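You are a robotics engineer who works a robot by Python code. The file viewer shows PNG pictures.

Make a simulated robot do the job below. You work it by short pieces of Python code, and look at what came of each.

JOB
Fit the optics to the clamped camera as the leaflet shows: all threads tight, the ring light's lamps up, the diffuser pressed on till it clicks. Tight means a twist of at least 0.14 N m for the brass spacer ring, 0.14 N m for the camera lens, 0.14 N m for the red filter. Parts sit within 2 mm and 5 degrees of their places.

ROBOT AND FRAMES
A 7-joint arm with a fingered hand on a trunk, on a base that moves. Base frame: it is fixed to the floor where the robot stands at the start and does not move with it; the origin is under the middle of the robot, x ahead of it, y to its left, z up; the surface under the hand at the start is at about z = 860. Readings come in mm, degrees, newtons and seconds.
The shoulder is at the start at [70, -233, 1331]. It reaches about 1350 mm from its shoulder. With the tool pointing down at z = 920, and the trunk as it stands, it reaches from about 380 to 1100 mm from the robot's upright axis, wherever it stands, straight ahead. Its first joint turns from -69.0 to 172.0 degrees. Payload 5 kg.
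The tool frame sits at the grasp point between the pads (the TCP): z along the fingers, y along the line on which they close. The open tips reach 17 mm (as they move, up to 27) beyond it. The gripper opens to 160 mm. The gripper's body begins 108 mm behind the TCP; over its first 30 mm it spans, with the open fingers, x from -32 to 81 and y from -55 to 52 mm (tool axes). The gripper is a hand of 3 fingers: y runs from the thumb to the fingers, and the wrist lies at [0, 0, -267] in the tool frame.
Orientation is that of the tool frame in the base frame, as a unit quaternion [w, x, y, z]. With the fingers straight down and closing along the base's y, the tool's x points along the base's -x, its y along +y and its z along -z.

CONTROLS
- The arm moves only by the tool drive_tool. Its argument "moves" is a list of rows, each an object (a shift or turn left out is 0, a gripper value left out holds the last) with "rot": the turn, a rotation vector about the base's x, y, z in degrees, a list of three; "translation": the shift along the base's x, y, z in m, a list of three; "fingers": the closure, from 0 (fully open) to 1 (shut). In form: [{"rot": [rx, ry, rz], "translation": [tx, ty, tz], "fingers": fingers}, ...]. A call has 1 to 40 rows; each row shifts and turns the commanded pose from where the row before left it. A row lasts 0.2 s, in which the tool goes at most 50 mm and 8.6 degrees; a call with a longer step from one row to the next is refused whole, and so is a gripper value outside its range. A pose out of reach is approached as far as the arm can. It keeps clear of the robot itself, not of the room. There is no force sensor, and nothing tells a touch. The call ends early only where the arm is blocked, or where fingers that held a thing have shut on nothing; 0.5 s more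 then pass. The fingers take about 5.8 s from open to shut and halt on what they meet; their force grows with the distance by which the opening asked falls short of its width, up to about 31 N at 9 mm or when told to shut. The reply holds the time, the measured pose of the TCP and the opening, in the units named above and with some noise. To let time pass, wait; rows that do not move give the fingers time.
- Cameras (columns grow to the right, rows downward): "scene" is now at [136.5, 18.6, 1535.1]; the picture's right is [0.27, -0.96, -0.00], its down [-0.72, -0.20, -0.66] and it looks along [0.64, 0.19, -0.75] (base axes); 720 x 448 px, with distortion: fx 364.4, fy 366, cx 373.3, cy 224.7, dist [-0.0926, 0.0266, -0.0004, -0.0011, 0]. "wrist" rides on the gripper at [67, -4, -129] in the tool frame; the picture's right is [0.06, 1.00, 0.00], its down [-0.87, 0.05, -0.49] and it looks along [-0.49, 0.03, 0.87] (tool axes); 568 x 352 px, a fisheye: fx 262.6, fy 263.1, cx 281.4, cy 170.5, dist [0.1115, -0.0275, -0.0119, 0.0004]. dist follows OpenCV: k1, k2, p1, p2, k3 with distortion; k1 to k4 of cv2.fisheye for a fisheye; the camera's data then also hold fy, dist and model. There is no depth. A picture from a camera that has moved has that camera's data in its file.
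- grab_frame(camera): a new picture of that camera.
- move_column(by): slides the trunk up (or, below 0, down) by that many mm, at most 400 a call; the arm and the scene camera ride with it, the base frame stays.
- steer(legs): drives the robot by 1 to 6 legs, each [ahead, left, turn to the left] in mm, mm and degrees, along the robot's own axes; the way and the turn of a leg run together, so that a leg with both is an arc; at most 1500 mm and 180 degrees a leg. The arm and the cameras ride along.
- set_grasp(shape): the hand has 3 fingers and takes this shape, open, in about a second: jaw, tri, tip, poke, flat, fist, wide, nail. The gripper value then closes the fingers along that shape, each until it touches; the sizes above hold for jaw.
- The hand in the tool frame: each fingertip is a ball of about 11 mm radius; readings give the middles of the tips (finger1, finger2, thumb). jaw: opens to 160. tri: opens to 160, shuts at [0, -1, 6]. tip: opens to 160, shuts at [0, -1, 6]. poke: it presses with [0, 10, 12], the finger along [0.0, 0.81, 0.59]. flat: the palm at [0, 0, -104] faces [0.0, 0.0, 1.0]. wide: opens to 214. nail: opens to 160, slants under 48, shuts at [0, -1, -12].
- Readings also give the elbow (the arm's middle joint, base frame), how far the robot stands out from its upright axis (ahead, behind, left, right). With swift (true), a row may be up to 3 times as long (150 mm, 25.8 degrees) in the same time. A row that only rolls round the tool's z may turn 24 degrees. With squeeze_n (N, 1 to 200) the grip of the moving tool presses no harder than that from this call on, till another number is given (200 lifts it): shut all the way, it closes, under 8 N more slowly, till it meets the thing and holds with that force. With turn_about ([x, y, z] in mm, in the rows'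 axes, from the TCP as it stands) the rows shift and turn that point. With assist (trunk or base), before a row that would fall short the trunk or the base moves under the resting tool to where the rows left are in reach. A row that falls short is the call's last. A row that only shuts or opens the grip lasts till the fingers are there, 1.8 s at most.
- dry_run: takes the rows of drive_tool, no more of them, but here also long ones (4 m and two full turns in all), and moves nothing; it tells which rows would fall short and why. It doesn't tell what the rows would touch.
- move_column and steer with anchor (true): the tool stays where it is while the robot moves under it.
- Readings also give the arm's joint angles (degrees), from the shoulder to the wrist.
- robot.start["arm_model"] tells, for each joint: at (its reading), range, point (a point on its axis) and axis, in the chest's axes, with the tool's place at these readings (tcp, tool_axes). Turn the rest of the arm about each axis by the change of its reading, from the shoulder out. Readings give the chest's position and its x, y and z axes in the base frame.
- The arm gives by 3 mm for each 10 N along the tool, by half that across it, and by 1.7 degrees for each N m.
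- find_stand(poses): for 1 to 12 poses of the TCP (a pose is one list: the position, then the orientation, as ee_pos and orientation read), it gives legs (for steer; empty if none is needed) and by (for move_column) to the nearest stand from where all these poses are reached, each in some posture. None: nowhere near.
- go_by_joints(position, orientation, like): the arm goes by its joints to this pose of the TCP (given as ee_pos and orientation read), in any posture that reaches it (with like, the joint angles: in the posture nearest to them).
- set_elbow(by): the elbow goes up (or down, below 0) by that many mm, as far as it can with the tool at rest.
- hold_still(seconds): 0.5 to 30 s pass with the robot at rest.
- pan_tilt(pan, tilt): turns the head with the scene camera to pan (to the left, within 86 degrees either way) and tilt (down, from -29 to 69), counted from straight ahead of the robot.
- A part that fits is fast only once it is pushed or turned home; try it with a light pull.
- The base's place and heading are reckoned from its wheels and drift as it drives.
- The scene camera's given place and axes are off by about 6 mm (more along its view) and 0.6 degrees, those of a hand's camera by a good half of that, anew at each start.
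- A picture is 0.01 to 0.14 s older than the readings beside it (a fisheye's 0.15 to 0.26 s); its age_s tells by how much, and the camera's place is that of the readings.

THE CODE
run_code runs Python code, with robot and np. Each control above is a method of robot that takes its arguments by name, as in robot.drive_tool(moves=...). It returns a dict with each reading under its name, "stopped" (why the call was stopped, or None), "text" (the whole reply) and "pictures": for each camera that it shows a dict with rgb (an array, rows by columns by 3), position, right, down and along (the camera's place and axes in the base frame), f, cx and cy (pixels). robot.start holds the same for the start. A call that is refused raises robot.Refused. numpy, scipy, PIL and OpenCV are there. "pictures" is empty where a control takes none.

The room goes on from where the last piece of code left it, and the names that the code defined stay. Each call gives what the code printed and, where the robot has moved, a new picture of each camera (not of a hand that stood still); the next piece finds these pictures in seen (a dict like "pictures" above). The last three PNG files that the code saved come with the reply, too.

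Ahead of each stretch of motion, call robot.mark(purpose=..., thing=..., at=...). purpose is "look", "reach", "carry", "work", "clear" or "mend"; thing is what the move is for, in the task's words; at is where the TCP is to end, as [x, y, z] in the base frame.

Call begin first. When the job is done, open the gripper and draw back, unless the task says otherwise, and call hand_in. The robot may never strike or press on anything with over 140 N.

Request:
begin()

```text
The code runs in /workdir/runs/start0.
time_s: 0.0
ee_pos: [694.8, -17.0, 1214.2]
orientation: [0.0, -0.001, 1.0, 0.001]
gripper_width: 159.7
shape: jaw
fingertips: [[14.8, 90.0, 7.4], [-14.5, 89.5, 7.5], [-0.2, -91.7, 5.0]]
joint angles: [120.4, 22.8, -100.7, 106.1, -83.7, 26.9, 82.1]
elbow: [534.3, -417.2, 1595.8]
trunk travel left (down, up): [-721.0, 219.0]
robot x, y, heading: [-0.5, -0.1, 0.1]
stands out: [750.0, 280.0, 280.0, 501.0]
chest position: [6.5, -4.0, 1330.9]
chest axes: [[1.0, 0.0, -0.0046], [0.0, 1.0, 0.0027], [0.0046, -0.0027, 1.0]]
head pan, tilt: [15.9, 48.1]
at 0 s; pictures: scene, wrist
```

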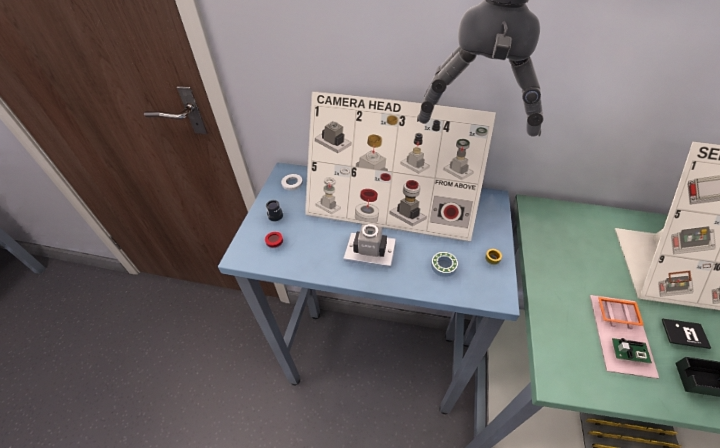

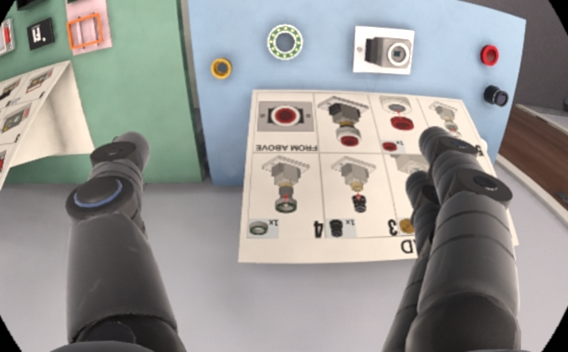

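```python
import cv2, numpy as np
from PIL import Image
print(robot.start.keys())
for k,v in robot.start['pictures'].items():
    print(k,{a:(b if a!='rgb' else b.shape) for a,b in v.items()})
print(robot.start['arm_model'])
def crop(p,box,s,name,flip=False):
    im=p['rgb'] if isinstance(p,dict) else p
    x0,y0,x1,y1=box
    c=cv2.resize(np.asarray(im[y0:y1,x0:x1]),None,fx=s,fy=s,interpolation=cv2.INTER_CUBIC)
    if flip: c=c[::-1,::-1]
    Image.fromarray(np.clip(c,0,255).astype(np.uint8)).save(name)
S0=robot.start['pictures']['scene'];W0=robot.start['pictures']['wrist']
crop(S0,(290,80,510,250),6,'a.png')
crop(W0,(220,70,520,280),5,'b.png',True)
crop(S0,(250,160,520,290),5,'c.png')
```

```text
dict_keys(['stopped', 'text', 'time_s', 'ee_pos', 'orientation', 'gripper_width', 'shape', 'fingertips', 'joint angles', 'elbow', 'trunk travel left (down, up)', 'robot x, y, heading', 'stands out', 'chest position', 'chest axes', 'head pan, tilt', 'pictures', 'arm_model'])
scene {'position': array([ 136.5,   18.6, 1535.1]), 'right': array([ 0.2747, -0.9615, -0.0038]), 'down': array([-0.7192, -0.2028, -0.6645]), 'along': array([ 0.6382,  0.1853, -0.7472]), 'f': 364.4, 'cx': 373.3, 'cy': 224.7, 'fy': 366.0, 'dist': array([-0.0926,  0.0266, -0.0004, -0.0011,  0.    ]), 'model': 'radial', 'age_s': 0.055, 'rgb': (448, 720, 3)}
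wrist {'position': array([ 626.3,  -20.6, 1344.9]), 'right': array([-6.090e-02,  9.982e-01, -9.000e-04]), 'down': array([0.869 , 0.0534, 0.4919]), 'along': array([ 0.4911,  0.0291, -0.8707]), 'f': 262.6, 'cx': 281.4, 'cy': 170.5, 'fy': 263.1, 'dist': array([ 0.1115, -0.0275, -0.0119,  0.0004]), 'model': 'fisheye', 'age_s': 0.19, 'rgb': (352, 568, 3)}
{'at': [120.36, 22.8, -100.74, 106.05, -83.72, 26.94, 82.1], 'range': [[-66.0, 170.0], [-23.0, 147.0], [-147.0, 147.0], [2.0, 144.0], [-84.0, 84.0], [-115.0, 115.0], [-172.0, 172.0]], 'point': [[63.9, -141.7, 1.2], [63.9, -229.7, 1.5], [197.5, -294.7, 80.7], [525.3, -412.5, 266.9], [637.7, -2.5, 241.8], [680.6, -8.7, 158.2], [681.1, -8.9, 103.2]], 'axis': [[0.0, -1.0, 0.0027], [0.5094, -0.0023, -0.8605], [0.7933, -0.3863, 0.4706], [-0.4384, 0.1741, 0.8818], [0.8792, -0.1208, 0.4609], [0.1377, 0.9905, -0.0031], [0.0084, -0.0043, -1.0]], 'slides': [False, False, False, False, False, False, False], 'tcp': [682.9, -9.8, -108.5], 'tool_axes': [[-1.0, 0.0002, -0.0084], [0.0003, 1.0, -0.0043], [0.0084, -0.0043, -1.0]]}
at 0 s; pictures: a.png, b.png, c.png
```

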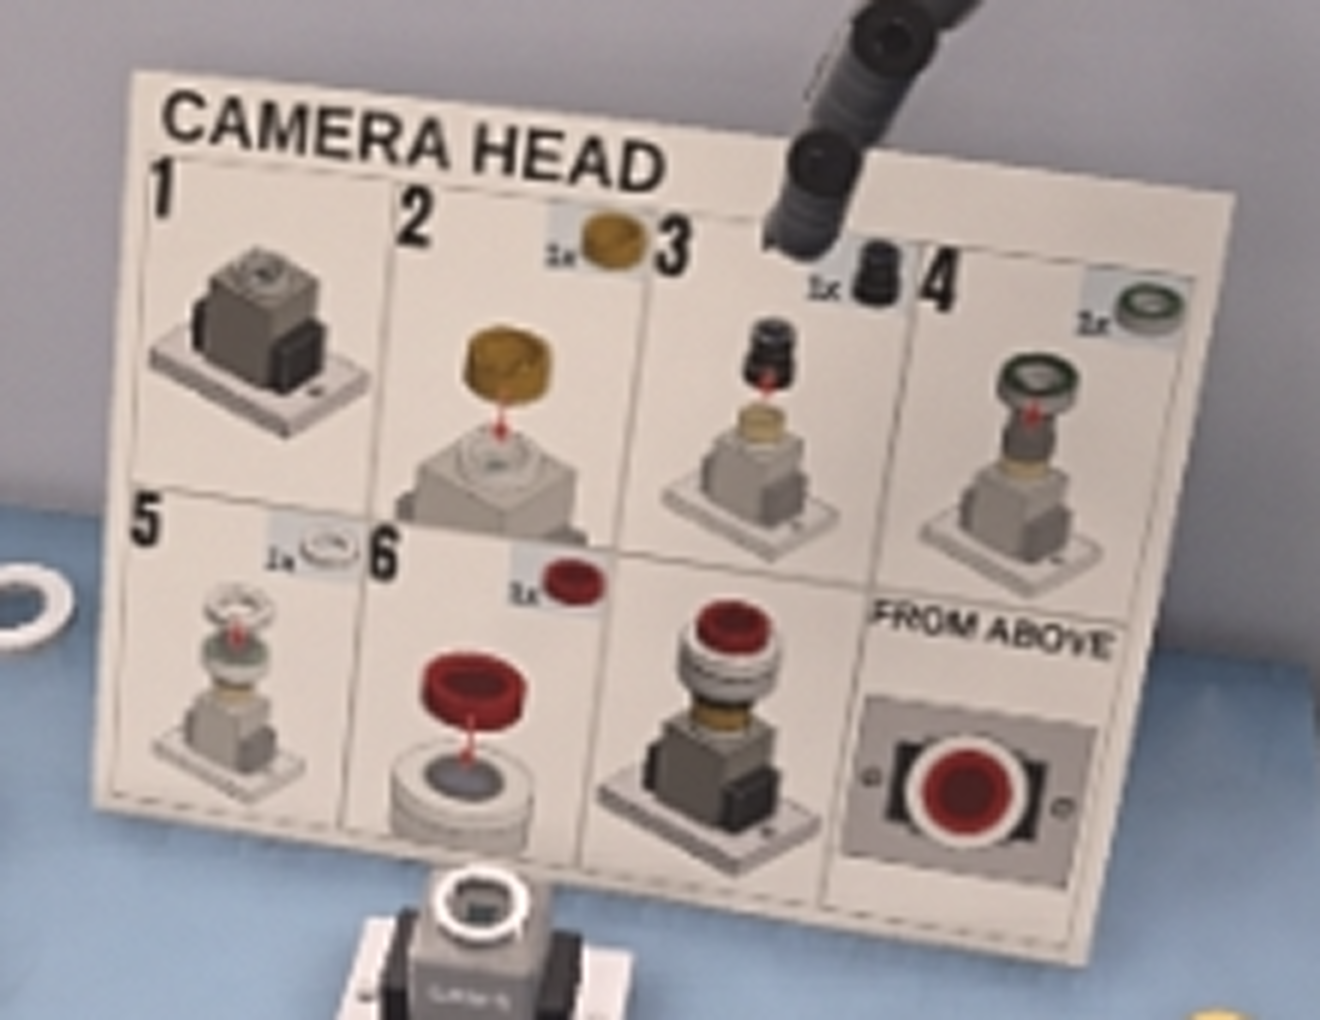

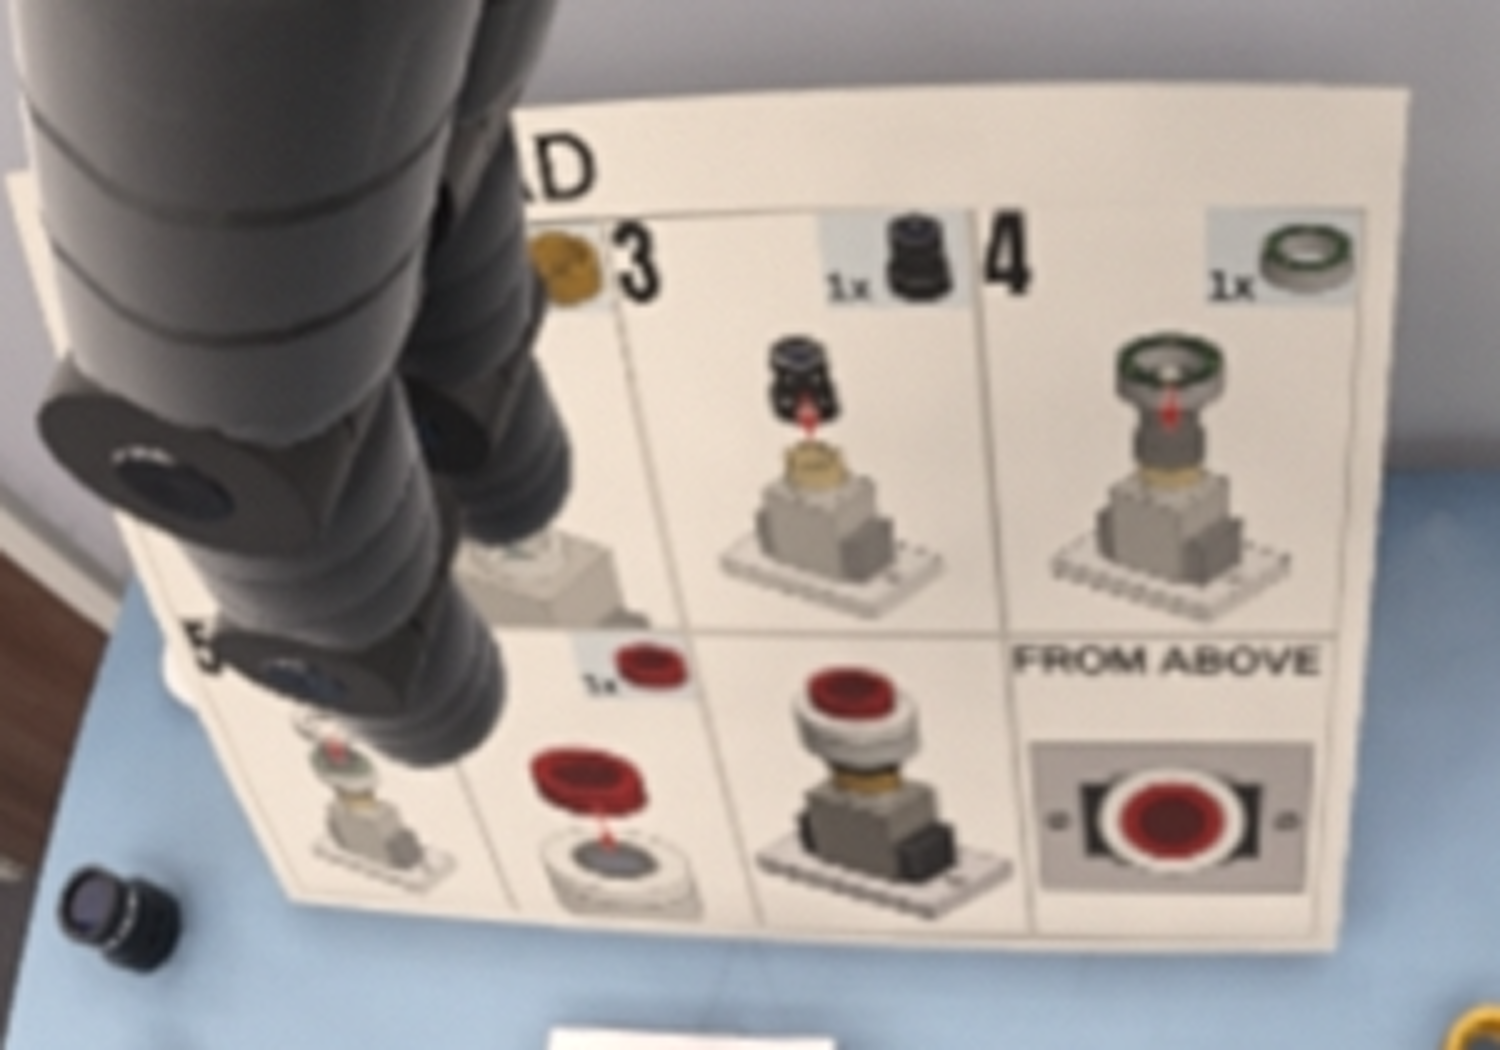

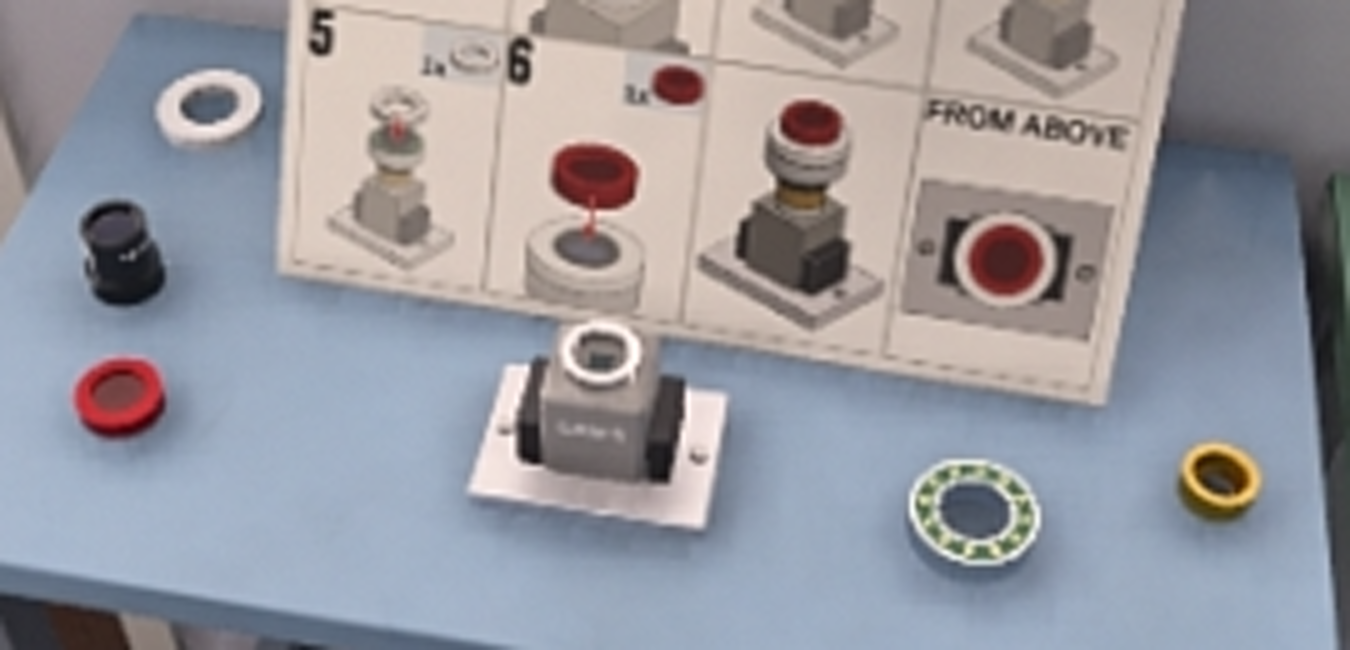

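```python
from scipy.spatial.transform import Rotation as Rot
from scipy.optimize import least_squares
def Kof(p): return np.array([[p['f'],0,p['cx']],[0,p['fy'],p['cy']],[0,0,1.]])
def Rof(p):
    R=np.array([p['right'],p['down'],p['along']],float); u,_,v=np.linalg.svd(R); return u@v
def proj(p,X):
    X=np.atleast_2d(np.array(X,float)); c=(X-p['position'])@Rof(p).T
    d=np.array(p['dist'],float)
    if p['model']=='fisheye':
        r=np.hypot(c[:,0],c[:,1]); th=np.arctan2(r,c[:,2])
        td=th*(1+d[0]*th**2+d[1]*th**4+d[2]*th**6+d[3]*th**8)
        s=td/np.maximum(r,1e-9)
        return np.c_[p['f']*c[:,0]*s+p['cx'],p['fy']*c[:,1]*s+p['cy']]
    return cv2.projectPoints(c.reshape(-1,1,3),np.zeros(3),np.zeros(3),Kof(p),d)[0].reshape(-1,2)
def ray(p,uv):
    uv=np.array(uv,float).reshape(-1,1,2); d=np.array(p['dist'],float)
    if p['model']=='fisheye': n=cv2.fisheye.undistortPoints(uv,Kof(p),d[:4].reshape(4,1))
    else: n=cv2.undistortPoints(uv,Kof(p),d)
    n=n.reshape(-1,2); v=np.c_[n,np.ones(len(n))]@Rof(p)
    return v/np.linalg.norm(v,axis=1,keepdims=True)
def onz(p,uv,z):
    v=ray(p,uv); o=np.array(p['position'],float); return o+v*((z-o[2])/v[:,2:3])
def tri(obs):
    A=np.zeros((3,3));b=np.zeros(3)
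    for p,uv in obs:
        v=ray(p,uv)[0];M=np.eye(3)-np.outer(v,v);A+=M;b+=M@np.array(p['position'])
    X=np.linalg.solve(A,b)
    return X,[np.round(proj(p,X)[0]-uv,1) for p,uv in obs]
def grab(cam,n=6):
    ps=[]
    for i in range(n):
        r=robot.grab_frame(camera=cam); ps.append(r['pictures'][cam])
    p=dict(ps[-1]); p['rgb']=np.mean([q['rgb'].astype(np.float32) for q in ps],0)
    for k in ('position','right','down','along'): p[k]=np.mean([q[k] for q in ps],0)
    return p
r=robot.grab_frame(camera='scene'); print(r.keys(), r['text'])
S0=grab('scene');W0=grab('wrist')
print({k:v for k,v in S0.items() if k!='rgb'})
print({k:v for k,v in W0.items() if k!='rgb'})
crop(S0,(250,160,400,290),8,'a.png')
crop(S0,(400,220,520,290),10,'b.png')
crop(W0,(200,10,530,120),5,'c.png')
```

```text
dict_keys(['stopped', 'text', 'taken', 'pictures']) taken
{'position': array([ 136.5,   18.6, 1535.1]), 'right': array([ 0.2747, -0.9615, -0.0038]), 'down': array([-0.7192, -0.2028, -0.6645]), 'along': array([ 0.6382,  0.1853, -0.7472]), 'f': 364.4, 'cx': 373.3, 'cy': 224.7, 'fy': 366.0, 'dist': array([-0.0926,  0.0266, -0.0004, -0.0011,  0.    ]), 'model': 'radial', 'age_s': 0.055}
{'position': array([ 626.3,  -20.6, 1344.9]), 'right': array([-6.090e-02,  9.982e-01, -9.000e-04]), 'down': array([0.869 , 0.0534, 0.4919]), 'along': array([ 0.4911,  0.0291, -0.8707]), 'f': 262.6, 'cx': 281.4, 'cy': 170.5, 'fy': 263.1, 'dist': array([ 0.1115, -0.0275, -0.0119,  0.0004]), 'model': 'fisheye', 'age_s': 0.19}
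at 0 s; pictures: a.png, b.png, c.png
```

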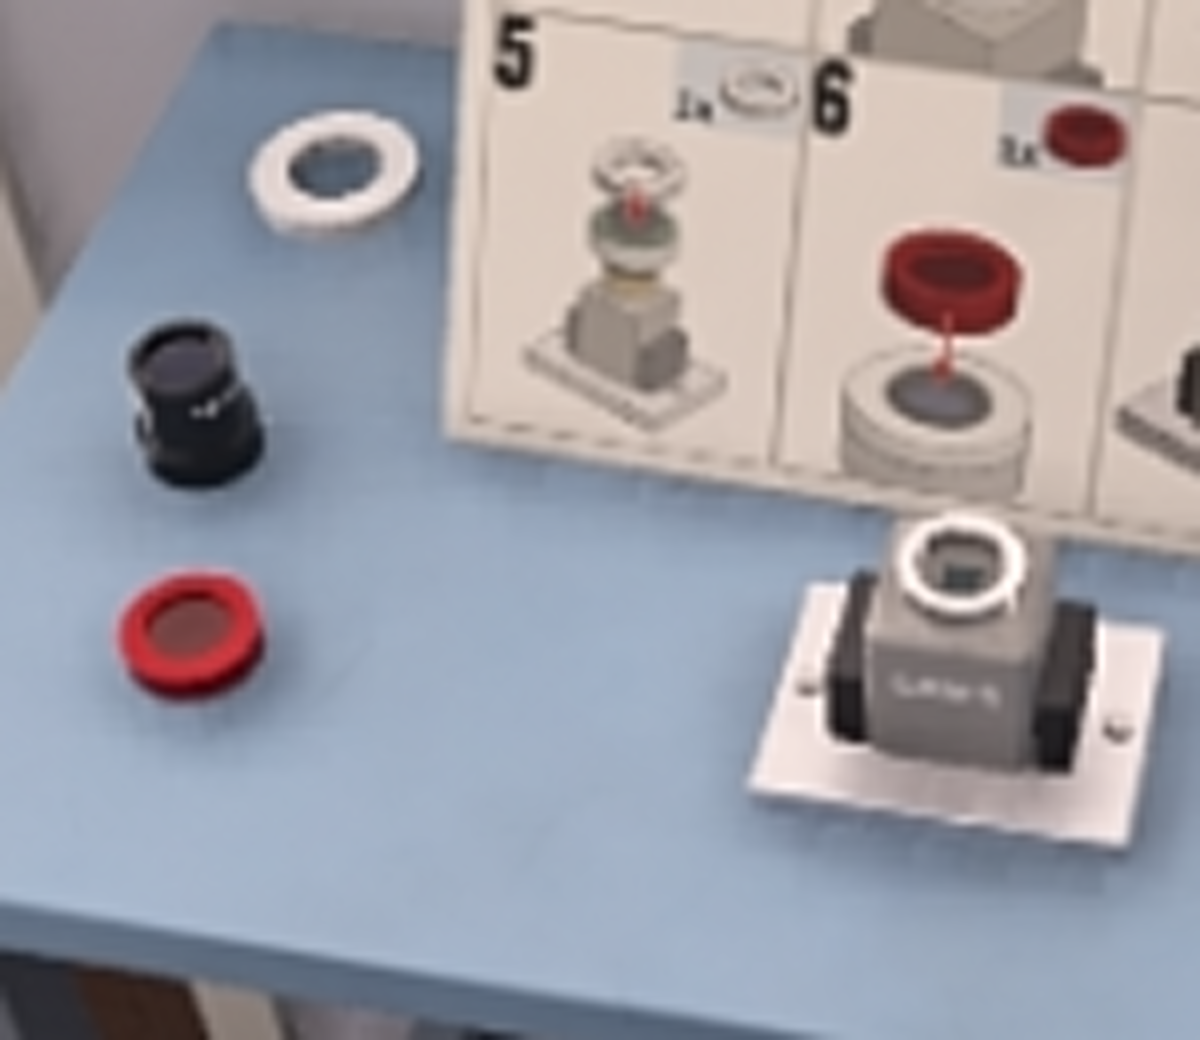

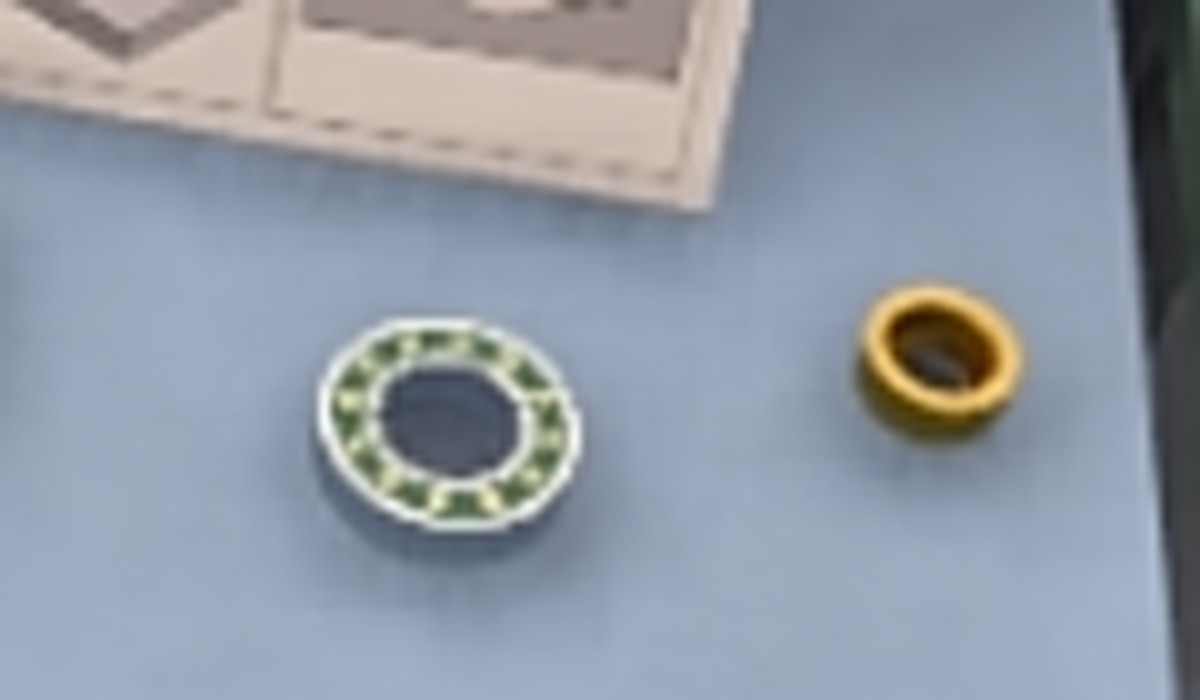

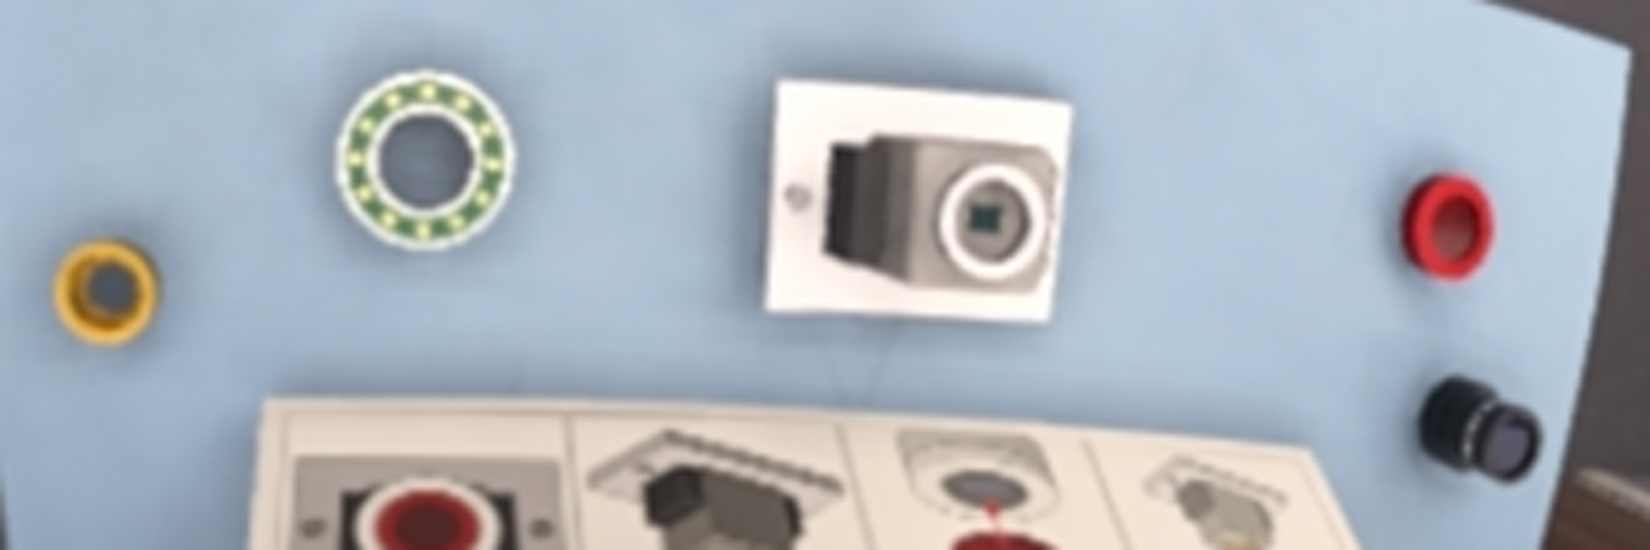

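```python
def uc(x0,y0,s): return lambda X,Y: np.array([x0+(X+.5)/s-.5,y0+(Y+.5)/s-.5])
a=uc(250,160,8);b=uc(400,220,10);c=uc(200,10,5)
pts={'spacer':(b(942,349),c(105,293)),'ring':(b(450,424),c(425,160)),'mount':(a(960,561),c(993,222)),'filter':(a(189,625),c(1452,227)),'lens':(a(181,357),c(1510,443)),
'pl_nl':(a(750,788),c(1072,103)),'pl_nr':(a(1126,845),c(778,80)),'pl_fr':(a(1166,628),c(767,310)),'pl_fl':(a(810,583),c(1048,322)),
'leaf_l':(a(445,437),c(1309,448)),'leaf_r':(b(712,211),c(265,400)),'tablecorner':(np.array([219,266.]),c(1630,50))}
for k,(u,v) in pts.items():
    X,e=tri([(S0,u),(W0,v)]);print(k,X.round(1),e)
print('diff',onz(S0,a(335,166),868))
print('leaf top',tri([(S0,uc(290,80,6)(1235,195)),(W0,np.array([238,262.]))]),tri([(S0,uc(290,80,6)(135,70)),(W0,np.array([518.5,244.5]))]))
for u in [(219,266),(277,163),(508,191),(519,315)]: print(onz(S0,u,860))
print('diam spacer',np.linalg.norm(np.diff(onz(W0,[c(105,240),c(105,347)],876),axis=0)))
print('diam ring',np.linalg.norm(np.diff(onz(W0,[c(335,160),c(515,160)],876),axis=0)),np.linalg.norm(np.diff(onz(W0,[c(378,160),c(474,160)],876),axis=0)))
print('diam filt',np.linalg.norm(np.diff(onz(W0,[c(1452,174),c(1450,280)],876),axis=0)))
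print('diam lens',np.linalg.norm(np.diff(onz(W0,[c(1512,403),c(1506,483)],905),axis=0)))
print('diam mount',np.linalg.norm(np.diff(onz(W0,[c(993,165),c(993,280)],925),axis=0)))
print('diam diff',np.linalg.norm(np.diff(onz(S0,[a(250,180),a(420,156)],868),axis=0)))
```

```text
spacer [ 692.6 -116.1  871.6] [array([3.7, 0.2]), array([ 4.7, -0.2])]
ring [643.5  -8.  865.7] [array([2.8, 0.8]), array([3.8, 0.5])]
mount [641.1 170.7 922.5] [array([1.4, 1. ]), array([2.2, 0.9])]
filter [604.4 404.8 861.8] [array([0.5, 0.6]), array([0.7, 0.5])]
lens [683.6 441.  890.1] [array([0.2, 0.3]), array([0.3, 0.3])]
pl_nl [594.9 221.2 859.7] [array([1.1, 0.8]), array([1.6, 0.7])]
pl_nr [604.6 110.8 860.2] [array([1.9, 1. ]), array([2.6, 0.7])]
pl_fr [686.7 119.1 857.2] [array([1.7, 1. ]), array([2.5, 0.8])]
pl_fl [677.3 230.8 853.7] [array([0.9, 0.8]), array([1.4, 0.7])]
leaf_l [709.9 368.7 847.7] [array([0.2, 0.2]), array([0.3, 0.2])]
leaf_r [733.6 -61.2 853.6] [array([3. , 0.5]), array([3.9, 0.2])]
tablecorner [499.7 496.8 853.5] [array([-0.2, -0.2]), array([-0.2, -0.1])]
diff [[802.08194051 446.83931607 868.        ]]
leaf top (array([ 909.30998901,  -54.49925624, 1101.49807008]), [array([ 4.1, -0.3]), array([ 6.4, -0.9])]) (array([ 867.72360665,  380.51204157, 1112.81635883]), [array([-0.4, -1.9]), array([-1.3, -2.3])])
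[[495.7998631  491.52131109 860.        ]]
[[869.12839217 525.89091685 860.        ]]
[[ 931.23788479 -135.17572859  860.        ]]
[[ 555.80334056 -172.06985862  860.        ]]
diam spacer 37.632294206191766
diam ring 60.50956129044376 32.25074898405938
diam filt 42.80749642978862
diam lens 33.825544143494405
diam mount 36.71031548967019
diam diff 58.65820348621089
at 0 s; pictures: none, as the robot has not moved
```

```python
R0=Rot.from_matrix(np.diag([-1.,1,-1]))
def Ryaw(psi): return Rot.from_euler('z',psi,degrees=True)*R0
def q2R(q): return Rot.from_quat([q[1],q[2],q[3],q[0]])
def R2q(R): q=R.as_quat(); return [q[3],q[0],q[1],q[2]]
P0=np.array(robot.start['ee_pos'])
def dr(rows):
    try:
        r=robot.dry_run(moves=rows); print(r['text']); return r
    except robot.Refused as e: print('refused',e)
def row(d,yaw=0): return {'translation':list(np.array(d,float)/1000),'rot':[0,0,yaw]}
r=dr([row(np.array([692,-116,880])-P0,120),row([0,0,0],120)]); print(r)
for y in (-90,-60,0):
    dr([row(np.array([802,447,875])-P0,y)])
dr([row(np.array([641,171,940])-P0,0)]+[row([0,0,0],10)]*36)
dr([row(np.array([641,171,940])-P0,0)]+[row([0,0,0],-10)]*36)
print(robot.find_stand(poses=[[802,447,875]+R2q(Ryaw(-90)),[692,-116,875]+R2q(Ryaw(200))]))
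```

```text
every row is in reach
fingertips at the last pose, as now bent (base frame): [[775.0, -146.0, 875.0], [760.0, -172.0, 875.0], [610.0, -68.0, 877.0]]
{'stopped': None, 'text': 'every row is in reach\nfingertips at the last pose, as now bent (base frame): [[775.0, -146.0, 875.0], [760.0, -172.0, 875.0], [610.0, -68.0, 877.0]]', 'every row is in reach': '', 'fingertips at the last pose, as now bent (base frame)': [[775.0, -146.0, 875.0], [760.0, -172.0, 875.0], [610.0, -68.0, 877.0]], 'pictures': {}}
would fall short: row 1 (row 1: the arm would meet the robot's body; short by 85.0 mm and 14.0 degrees; no clear posture reaches the last pose from here; it does with the base 71.0 mm ahead and 71.0 to the left; it does with the tool turned by [15.0, 0.0, 0.0] degrees about the base axes; with assist the robot looks for a place from which the rows are in reach)
fingertips at the last pose, as now bent (base frame): [[890.0, 464.0, 870.0], [890.0, 434.0, 870.0], [708.0, 449.0, 872.0]]
would fall short: row 1 (row 1: the arm would meet the robot's body; short by 85.0 mm and 9.0 degrees; no clear posture reaches the last pose from here; it does with the base 71.0 mm ahead and 71.0 to the left; it does with the tool turned by [14.0, -4.0, 0.0] degrees about the base axes; with assist the robot looks for a place from which the rows are in reach)
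fingertips at the last pose, as now bent (base frame): [[870.0, 507.0, 870.0], [885.0, 481.0, 870.0], [720.0, 403.0, 872.0]]
would fall short: row 1 (row 1: the arm would meet the robot's body; short by 95.0 mm and 0.0 degrees; no clear posture reaches the last pose from here; it does with the base 71.0 mm ahead and 71.0 to the left; it does with the tool turned by [15.0, 0.0, 0.0] degrees about the base axes; with assist the robot looks for a place from which the rows are in reach)
fingertips at the last pose, as now bent (base frame): [[785.0, 539.0, 870.0], [815.0, 539.0, 870.0], [800.0, 357.0, 872.0]]
would fall short: row 31, 32, 33, 34, 35, 36, 37 (row 31: the arm would meet the robot's body; short by 1.0 mm and 9.0 degrees; another posture of the arm reaches the last pose; with assist the robot looks for a place from which the rows are in reach)
fingertips at the last pose, as now bent (base frame): [[624.0, 263.0, 935.0], [654.0, 263.0, 935.0], [639.0, 81.0, 937.0]]
would fall short: row 10, 11, 12, 13, 14, 15, 16, 17, 18, 19, 20, 21, 22, 23, 24, 25, 26, 27, 28 (row 10: joint 5, 7 at its end (1 is at the shoulder); short by 2.0 mm and 12.0 degrees; another posture of the arm reaches the last pose; with assist the robot looks for a place from which the rows are in reach)
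fingertips at the last pose, as now bent (base frame): [[624.0, 263.0, 935.0], [654.0, 263.0, 935.0], [639.0, 81.0, 937.0]]
{'stopped': None, 'text': 'legs: [[75.0, 150.0, 0.0]]\nby: 0.0', 'legs': [[75.0, 150.0, 0.0]], 'by': 0.0, 'pictures': {}}
at 0 s; pictures: scene, wrist
```

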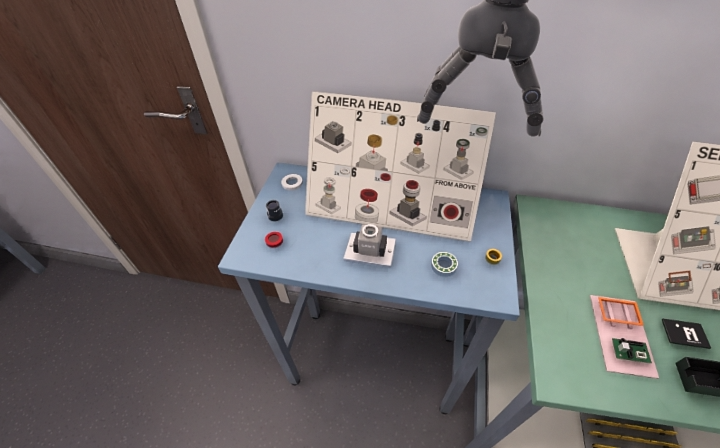

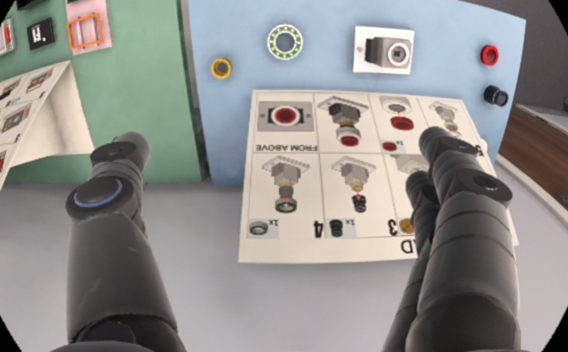

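```python
def dr(rows):
    try:
        r=robot.dry_run(moves=rows); print(r['text'].split('\n')[0][:330]); return r
    except robot.Refused as e: print('refused',e)
for sh in ([0,250,0],[40,300,0]):
    sh=np.array(sh);print('--',sh)
    dr([row(np.array([692,-116,870])-sh-P0,0)]+[row([0,0,0],10)]*36)
    dr([row(np.array([802,447,870])-sh-P0,0)]+[row([0,0,0],-10)]*15)
    for z in (935,1000):
        dr([row(np.array([641,171,z])-sh-P0,0)]+[row([0,0,0],10)]*36)
        dr([row(np.array([641,171,z])-sh-P0,0)]+[row([0,0,0],-10)]*15)
print(onz(S0,[(0,447),(180,447),(360,447),(42,270),(295,383),(445,412)],0))
```

```text
-- [  0 250   0]
would fall short: row 25, 26, 27, 28, 29, 30, 31, 32, 33, 34, 35, 36, 37 (row 25: joint 3, 7 at its end (1 is at the shoulder); short by 2.0 mm and 7.0 degrees; another posture of the arm reaches the last pose; with assist the robot looks for a place from which the rows are in reach)
would fall short: row 12, 13, 14, 15, 16 (row 12: joint 5, 7 at its end (1 is at the shoulder); short by 2.0 mm and 7.0 degrees; another posture of the arm reaches the last pose; with assist the robot looks for a place from which the rows are in reach)
would fall short: row 29, 30, 31, 32, 33, 34, 35, 36, 37 (row 29: joint 3, 7 at its end (1 is at the shoulder); short by 2.0 mm and 11.0 degrees; another posture of the arm reaches the last pose; with assist the robot looks for a place from which the rows are in reach)
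would fall short: row 11, 12, 13, 14, 15, 16 (row 11: joint 5, 7 at its end (1 is at the shoulder); short by 2.0 mm and 12.0 degrees; another posture of the arm reaches the last pose; with assist the robot looks for a place from which the rows are in reach)
would fall short: row 29, 30, 31, 32, 33, 34, 35, 36, 37 (row 29: joint 3, 7 at its end (1 is at the shoulder); short by 2.0 mm and 10.0 degrees; another posture of the arm reaches the last pose; with assist the robot looks for a place from which the rows are in reach)
would fall short: row 10, 11, 12, 13, 14, 15, 16 (row 10: joint 5, 7 at its end (1 is at the shoulder); short by 2.0 mm and 4.0 degrees; another posture of the arm reaches the last pose; with assist the robot looks for a place from which the rows are in reach)
-- [ 40 300   0]
would fall short: row 25, 26, 27, 28, 29, 30, 31, 32, 33, 34, 35, 36, 37 (row 25: joint 3, 7 at its end (1 is at the shoulder); short by 2.0 mm and 12.0 degrees; another posture of the arm reaches the last pose; with assist the robot looks for a place from which the rows are in reach)
would fall short: row 11, 12, 13, 14, 15, 16 (row 11: joint 5, 7 at its end (1 is at the shoulder); short by 2.0 mm and 3.0 degrees; another posture of the arm reaches the last pose; with assist the robot looks for a place from which the rows are in reach)
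would fall short: row 28, 29, 30, 31, 32, 33, 34, 35, 36, 37 (row 28: joint 3, 7 at its end (1 is at the shoulder); short by 1.0 mm and 4.0 degrees; another posture of the arm reaches the last pose; with assist the robot looks for a place from which the rows are in reach)
would fall short: row 10, 11, 12, 13, 14, 15, 16 (row 10: joint 5, 7 at its end (1 is at the shoulder); short by 2.0 mm and 3.0 degrees; another posture of the arm reaches the last pose; with assist the robot looks for a place from which the rows are in reach)
would fall short: row 28, 29, 30, 31, 32, 33, 34, 35, 36, 37 (row 28: joint 3, 7 at its end (1 is at the shoulder); short by 1.0 mm and 3.0 degrees; another posture of the arm reaches the last pose; with assist the robot looks for a place from which the rows are in reach)
would fall short: row 10, 11, 12, 13, 14, 15, 16 (row 10: joint 5, 7 at its end (1 is at the shoulder); short by 1.0 mm and 5.0 degrees; another posture of the arm reaches the last pose; with assist the robot looks for a place from which the rows are in reach)
[[ -46.97260637 1471.83365643    0.        ]
 [ 167.2802102   795.37818158    0.        ]
 [ 368.68485557  142.15311985    0.        ]
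 [ 647.89551973 2029.95613293    0.        ]
 [ 520.63655383  470.89226648    0.        ]
 [ 577.34816018 -144.15156592    0.        ]]
at 0 s; pictures: scene, wrist
```

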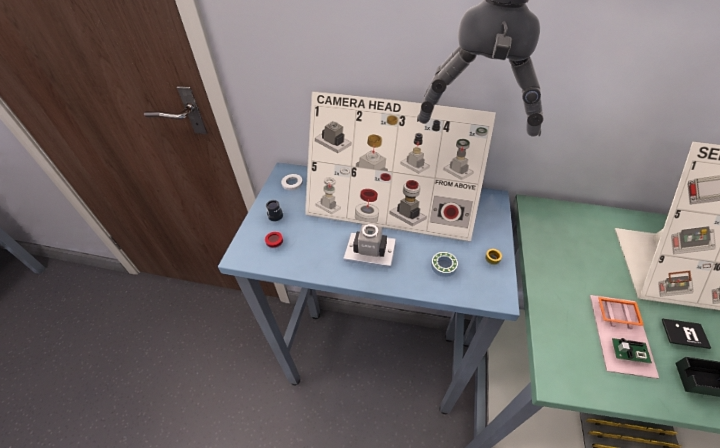

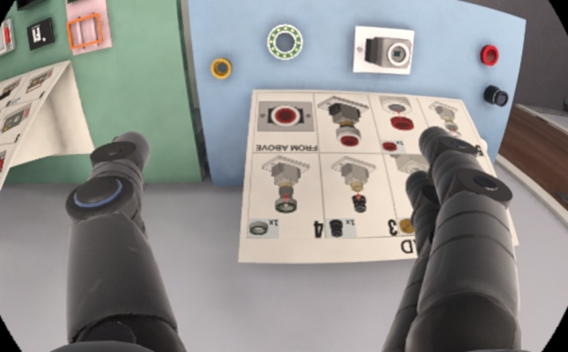

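```python
robot.mark(purpose='reach',thing='brass spacer ring (stand from which all parts are in reach)',at=[695,-17,1214])
r=robot.steer(legs=[[0,250,0]],anchor=True); print(r['text']); last=r
S1=grab('scene');W1=grab('wrist')
print({k:v for k,v in S1.items() if k!='rgb'})
print({k:v for k,v in W1.items() if k!='rgb'})
```

```text
time_s: 5.3
ee_pos: [693.2, -28.2, 1214.1]
orientation: [-0.001, 0.002, 1.0, 0.001]
gripper_width: 159.8
shape: jaw
fingertips: [[14.7, 89.0, 6.3], [-15.4, 90.5, 5.6], [-0.2, -91.7, 5.0]]
joint angles: [129.1, 43.6, -113.9, 111.6, -84.2, 26.9, 63.5]
elbow: [413.8, -355.6, 1589.5]
trunk travel left (down, up): [-722.0, 218.0]
robot x, y, heading: [-2.4, 237.5, -0.2]
stands out: [756.0, 280.0, 280.0, 696.0]
chest position: [5.9, 234.0, 1330.4]
chest axes: [[1.0, -0.0028, -0.0041], [0.0028, 1.0, 0.0043], [0.004, -0.0044, 1.0]]
head pan, tilt: [15.9, 48.1]
{'position': array([ 135.7,  255.6, 1535.9]), 'right': array([ 0.272 , -0.9623, -0.0053]), 'down': array([-0.7194, -0.1997, -0.6653]), 'along': array([ 0.6391,  0.1848, -0.7466]), 'f': 364.4, 'cx': 373.3, 'cy': 224.7, 'fy': 366.0, 'dist': array([-0.0926,  0.0266, -0.0004, -0.0011,  0.    ]), 'model': 'radial', 'age_s': 0.044}
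{'position': array([ 625.8,  -33.7, 1343.9]), 'right': array([-0.0591,  0.9983,  0.0029]), 'down': array([0.8704, 0.05  , 0.4899]), 'along': array([ 0.4889,  0.0314, -0.8718]), 'f': 262.6, 'cx': 281.4, 'cy': 170.5, 'fy': 263.1, 'dist': array([ 0.1115, -0.0275, -0.0119,  0.0004]), 'model': 'fisheye', 'age_s': 0.179}
at 5 s; pictures: scene, wrist
```

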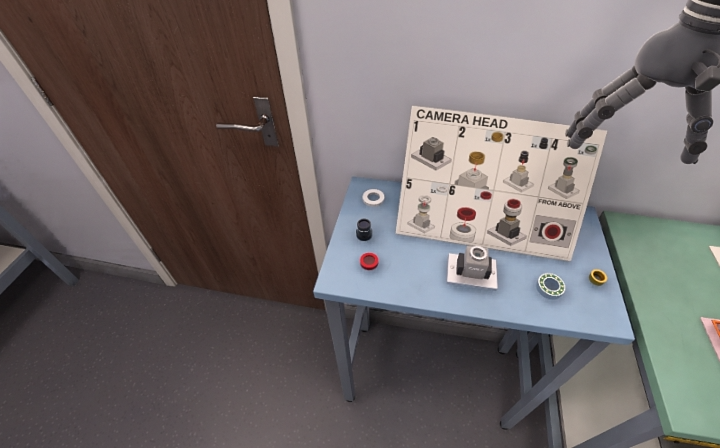

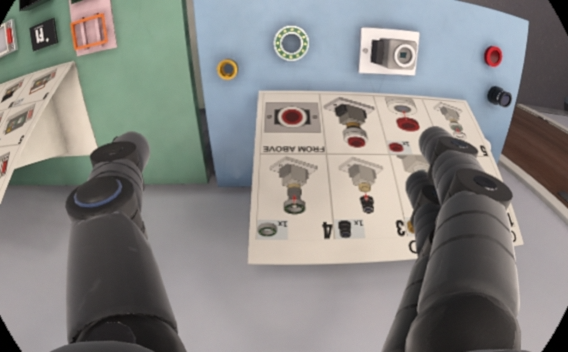

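```python
import pickle
def yaw_of(R):
    x=R.as_matrix()[:,0]; return np.degrees(np.arctan2(-x[1],-x[0]))
class St: pass
st=St(); st.p=np.array(last['ee_pos'],float); st.R=q2R(last['orientation']); st.psi=yaw_of(st.R); st.last=last
LOG=[]
def rep(r):
    R=q2R(r['orientation']); e=(R*st.R.inv()).as_rotvec(degrees=True)
    print(f"t={r['time_s']} pos={r['ee_pos']} cmd={st.p.round(1)} dpos={(np.array(r['ee_pos'])-st.p).round(1)} psi={st.psi:.1f} drot={e.round(2)} w={r['gripper_width']} stop={r['stopped']}")
    print('   tips',r['fingertips'],'j',r['joint angles'])
def send(poses,f=None,**kw):
    # poses: list of (p,psi[,f])
    rows=[];p=st.p.copy();R=st.R
    for q in poses:
        R2=Ryaw(q[1]); d={'translation':[float(x) for x in (np.array(q[0])-p)/1000],'rot':[float(x) for x in (R2*R.inv()).as_rotvec(degrees=True)]}
        ff=q[2] if len(q)>2 else f
        if ff is not None: d['fingers']=float(ff)
        rows.append(d);p=np.array(q[0],float);R=R2
    r=robot.drive_tool(moves=rows,**kw)
    st.p=p;st.R=R;st.psi=poses[-1][1];st.last=r;LOG.append((p,st.psi,{k:v for k,v in r.items() if k!='pictures'}));rep(r);return r
def path(pts,psi=None,v=40,w=8.3,rad=25,ease=True):
    # polyline with rounded corners, eased
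    psi=st.psi if psi is None else psi
    P=[st.p]+[np.array(x,float) for x in pts]; D=[P[0]]
    for i in range(1,len(P)-1):
        a,b,c=P[i-1],P[i],P[i+1]; la=np.linalg.norm(b-a);lc=np.linalg.norm(c-b); k=min(rad,la/2,lc/2)
        s=b+(a-b)/la*k;e=b+(c-b)/lc*k
        D+=[(1-t)**2*s+2*t*(1-t)*b+t*t*e for t in np.linspace(0,1,9)]
    D.append(P[-1]);D=np.array(D);L=np.r_[0,np.cumsum(np.linalg.norm(np.diff(D,axis=0),axis=1))]
    for n in range(1,41):
        wt=np.minimum(1,np.minimum(np.arange(1,n+1)/2.,np.arange(n,0,-1)/3.)) if ease else np.ones(n); wt=wt/wt.sum()
        if wt.max()*L[-1]<=v and wt.max()*abs(psi-st.psi)<=w: break
    else: raise ValueError('too long')
    u=np.cumsum(wt)
    return [(np.array([np.interp(x*L[-1],L,D[:,k]) for k in range(3)]),st.psi+x*(psi-st.psi)) for x in u]
def fw(w): return 1-w/160
VIEWS={}
def snap(name,scene=False,n=5):
    p=grab('wrist',n); p['read']={k:v for k,v in st.last.items() if k!='pictures'}; p['cmd']=(st.p.copy(),st.psi); VIEWS[name]=p
    if scene: VIEWS[name+'_s']=grab('scene',n)
    return p
W1['read']={k:v for k,v in last.items() if k!='pictures'};VIEWS['w1']=W1;VIEWS['w1_s']=S1
robot.mark(purpose='reach',thing='brass spacer ring',at=[692,-116,880])
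r=send(path([(690,-80,1040)],psi=110),f=fw(75))
p=snap('w2')
print({k:v for k,v in p.items() if k not in('rgb','read')})
crop(p,(0,0,568,352),2.5,'a.png')
```

```text
t=9.2 pos=[688.6, -79.1, 1041.1] cmd=[ 690.  -80. 1040.] dpos=[-1.4  0.9  1.1] psi=110.0 drot=[ 0.35 -0.1  -0.05] w=75.3 stop=None
   tips [[14.7, 48.0, 6.5], [-15.0, 48.3, 5.6], [-0.1, -50.4, 4.8]] j [124.6, 46.8, -129.3, 115.7, -68.5, 15.0, -46.3]
{'position': array([ 714.4, -140. , 1169.8]), 'right': array([-0.9166, -0.3999, -0.0045]), 'down': array([-0.3493,  0.7953,  0.4955]), 'along': array([-0.1946,  0.4557, -0.8686]), 'f': 262.6, 'cx': 281.4, 'cy': 170.5, 'fy': 263.1, 'dist': array([ 0.1115, -0.0275, -0.0119,  0.0004]), 'model': 'fisheye', 'age_s': 0.181, 'cmd': (array([ 690.,  -80., 1040.]), np.float64(110.0))}
at 9 s; pictures: scene, wrist, a.png
```

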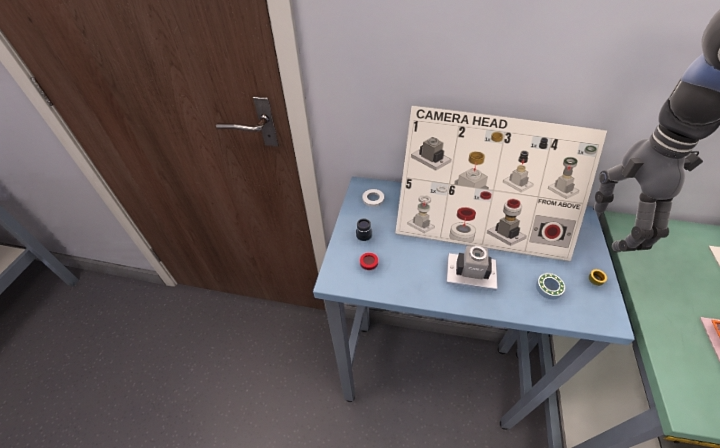

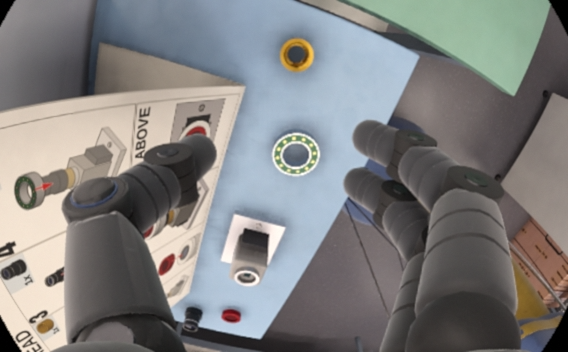

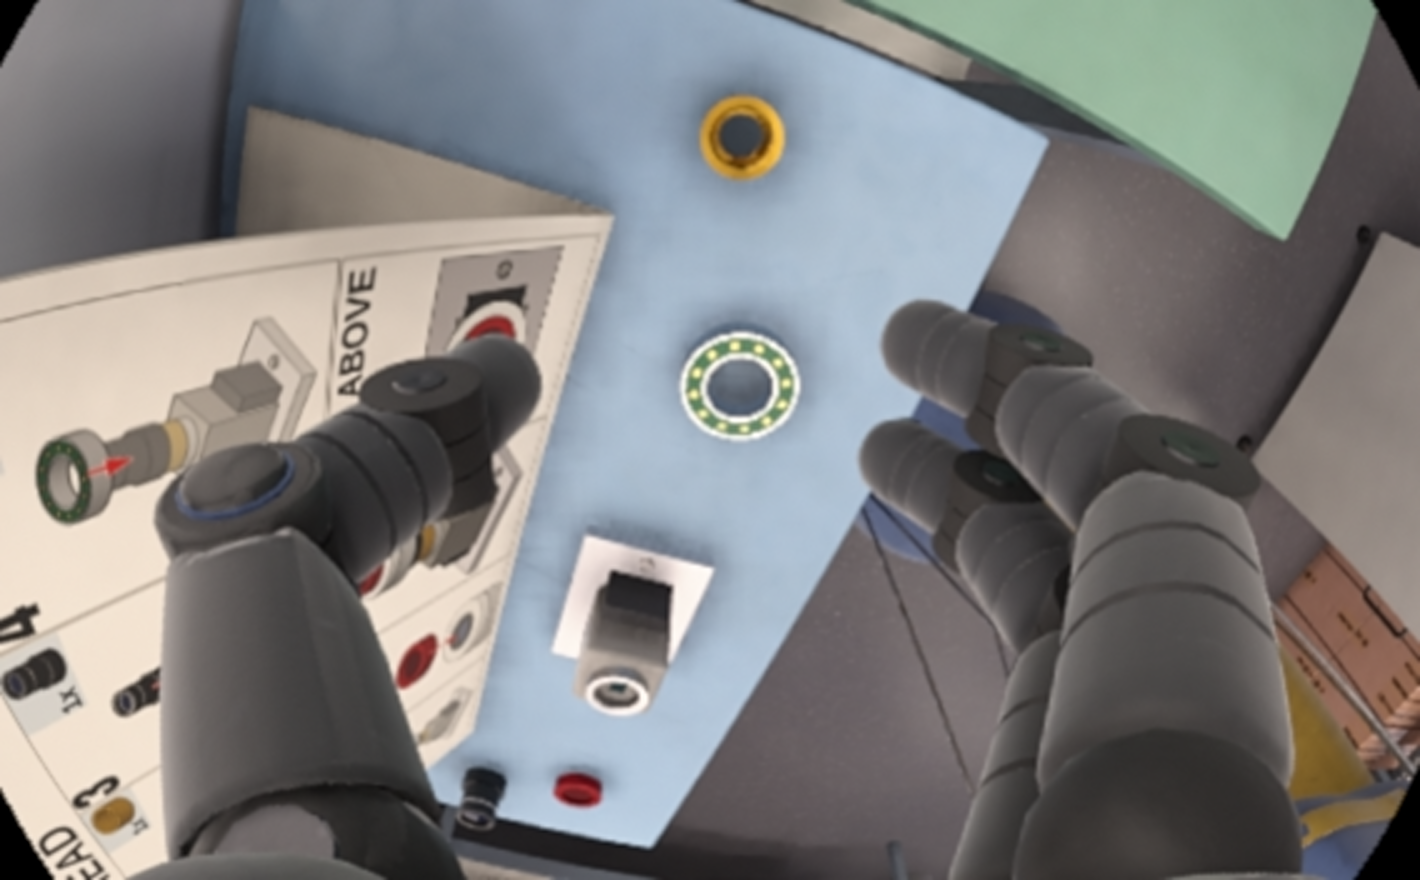

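```python
a=uc(0,0,2.5)
X,e=tri([(W1,np.array([227.,69.5])),(p,a(742,137))]);print(X,e)
print(tri([(W1,np.array([291.,43])),(p,a(740,385))]))
crop(p,(170,290,260,340),12,'b.png',True)
if np.linalg.norm(X[:2]-[692,-116])<15:
    r=send(path([(X[0],X[1],930)],psi=215),f=fw(62))
    p=snap('w3',True)
    crop(p,(0,0,568,352),2.5,'a.png')
```

```text
[ 691.45264808 -122.75544273  880.78806276] [array([-0.2, -0.2]), array([-0.4,  0.1])]
(array([642.42296909, -15.41223937, 877.27535327]), [array([-0.1, -0.1]), array([-0.2,  0. ])])
t=12.7 pos=[690.6, -121.6, 933.1] cmd=[ 691.5 -122.8  930. ] dpos=[-0.9  1.2  3.1] psi=215.0 drot=[0.15 0.29 0.28] w=61.6 stop=None
   tips [[14.8, 41.0, 7.7], [-15.5, 40.6, 7.7], [-0.5, -43.1, 4.8]] j [114.2, 50.4, -128.9, 112.5, -66.3, 6.5, -157.1]
at 13 s; pictures: scene, wrist, b.png, a.png
```

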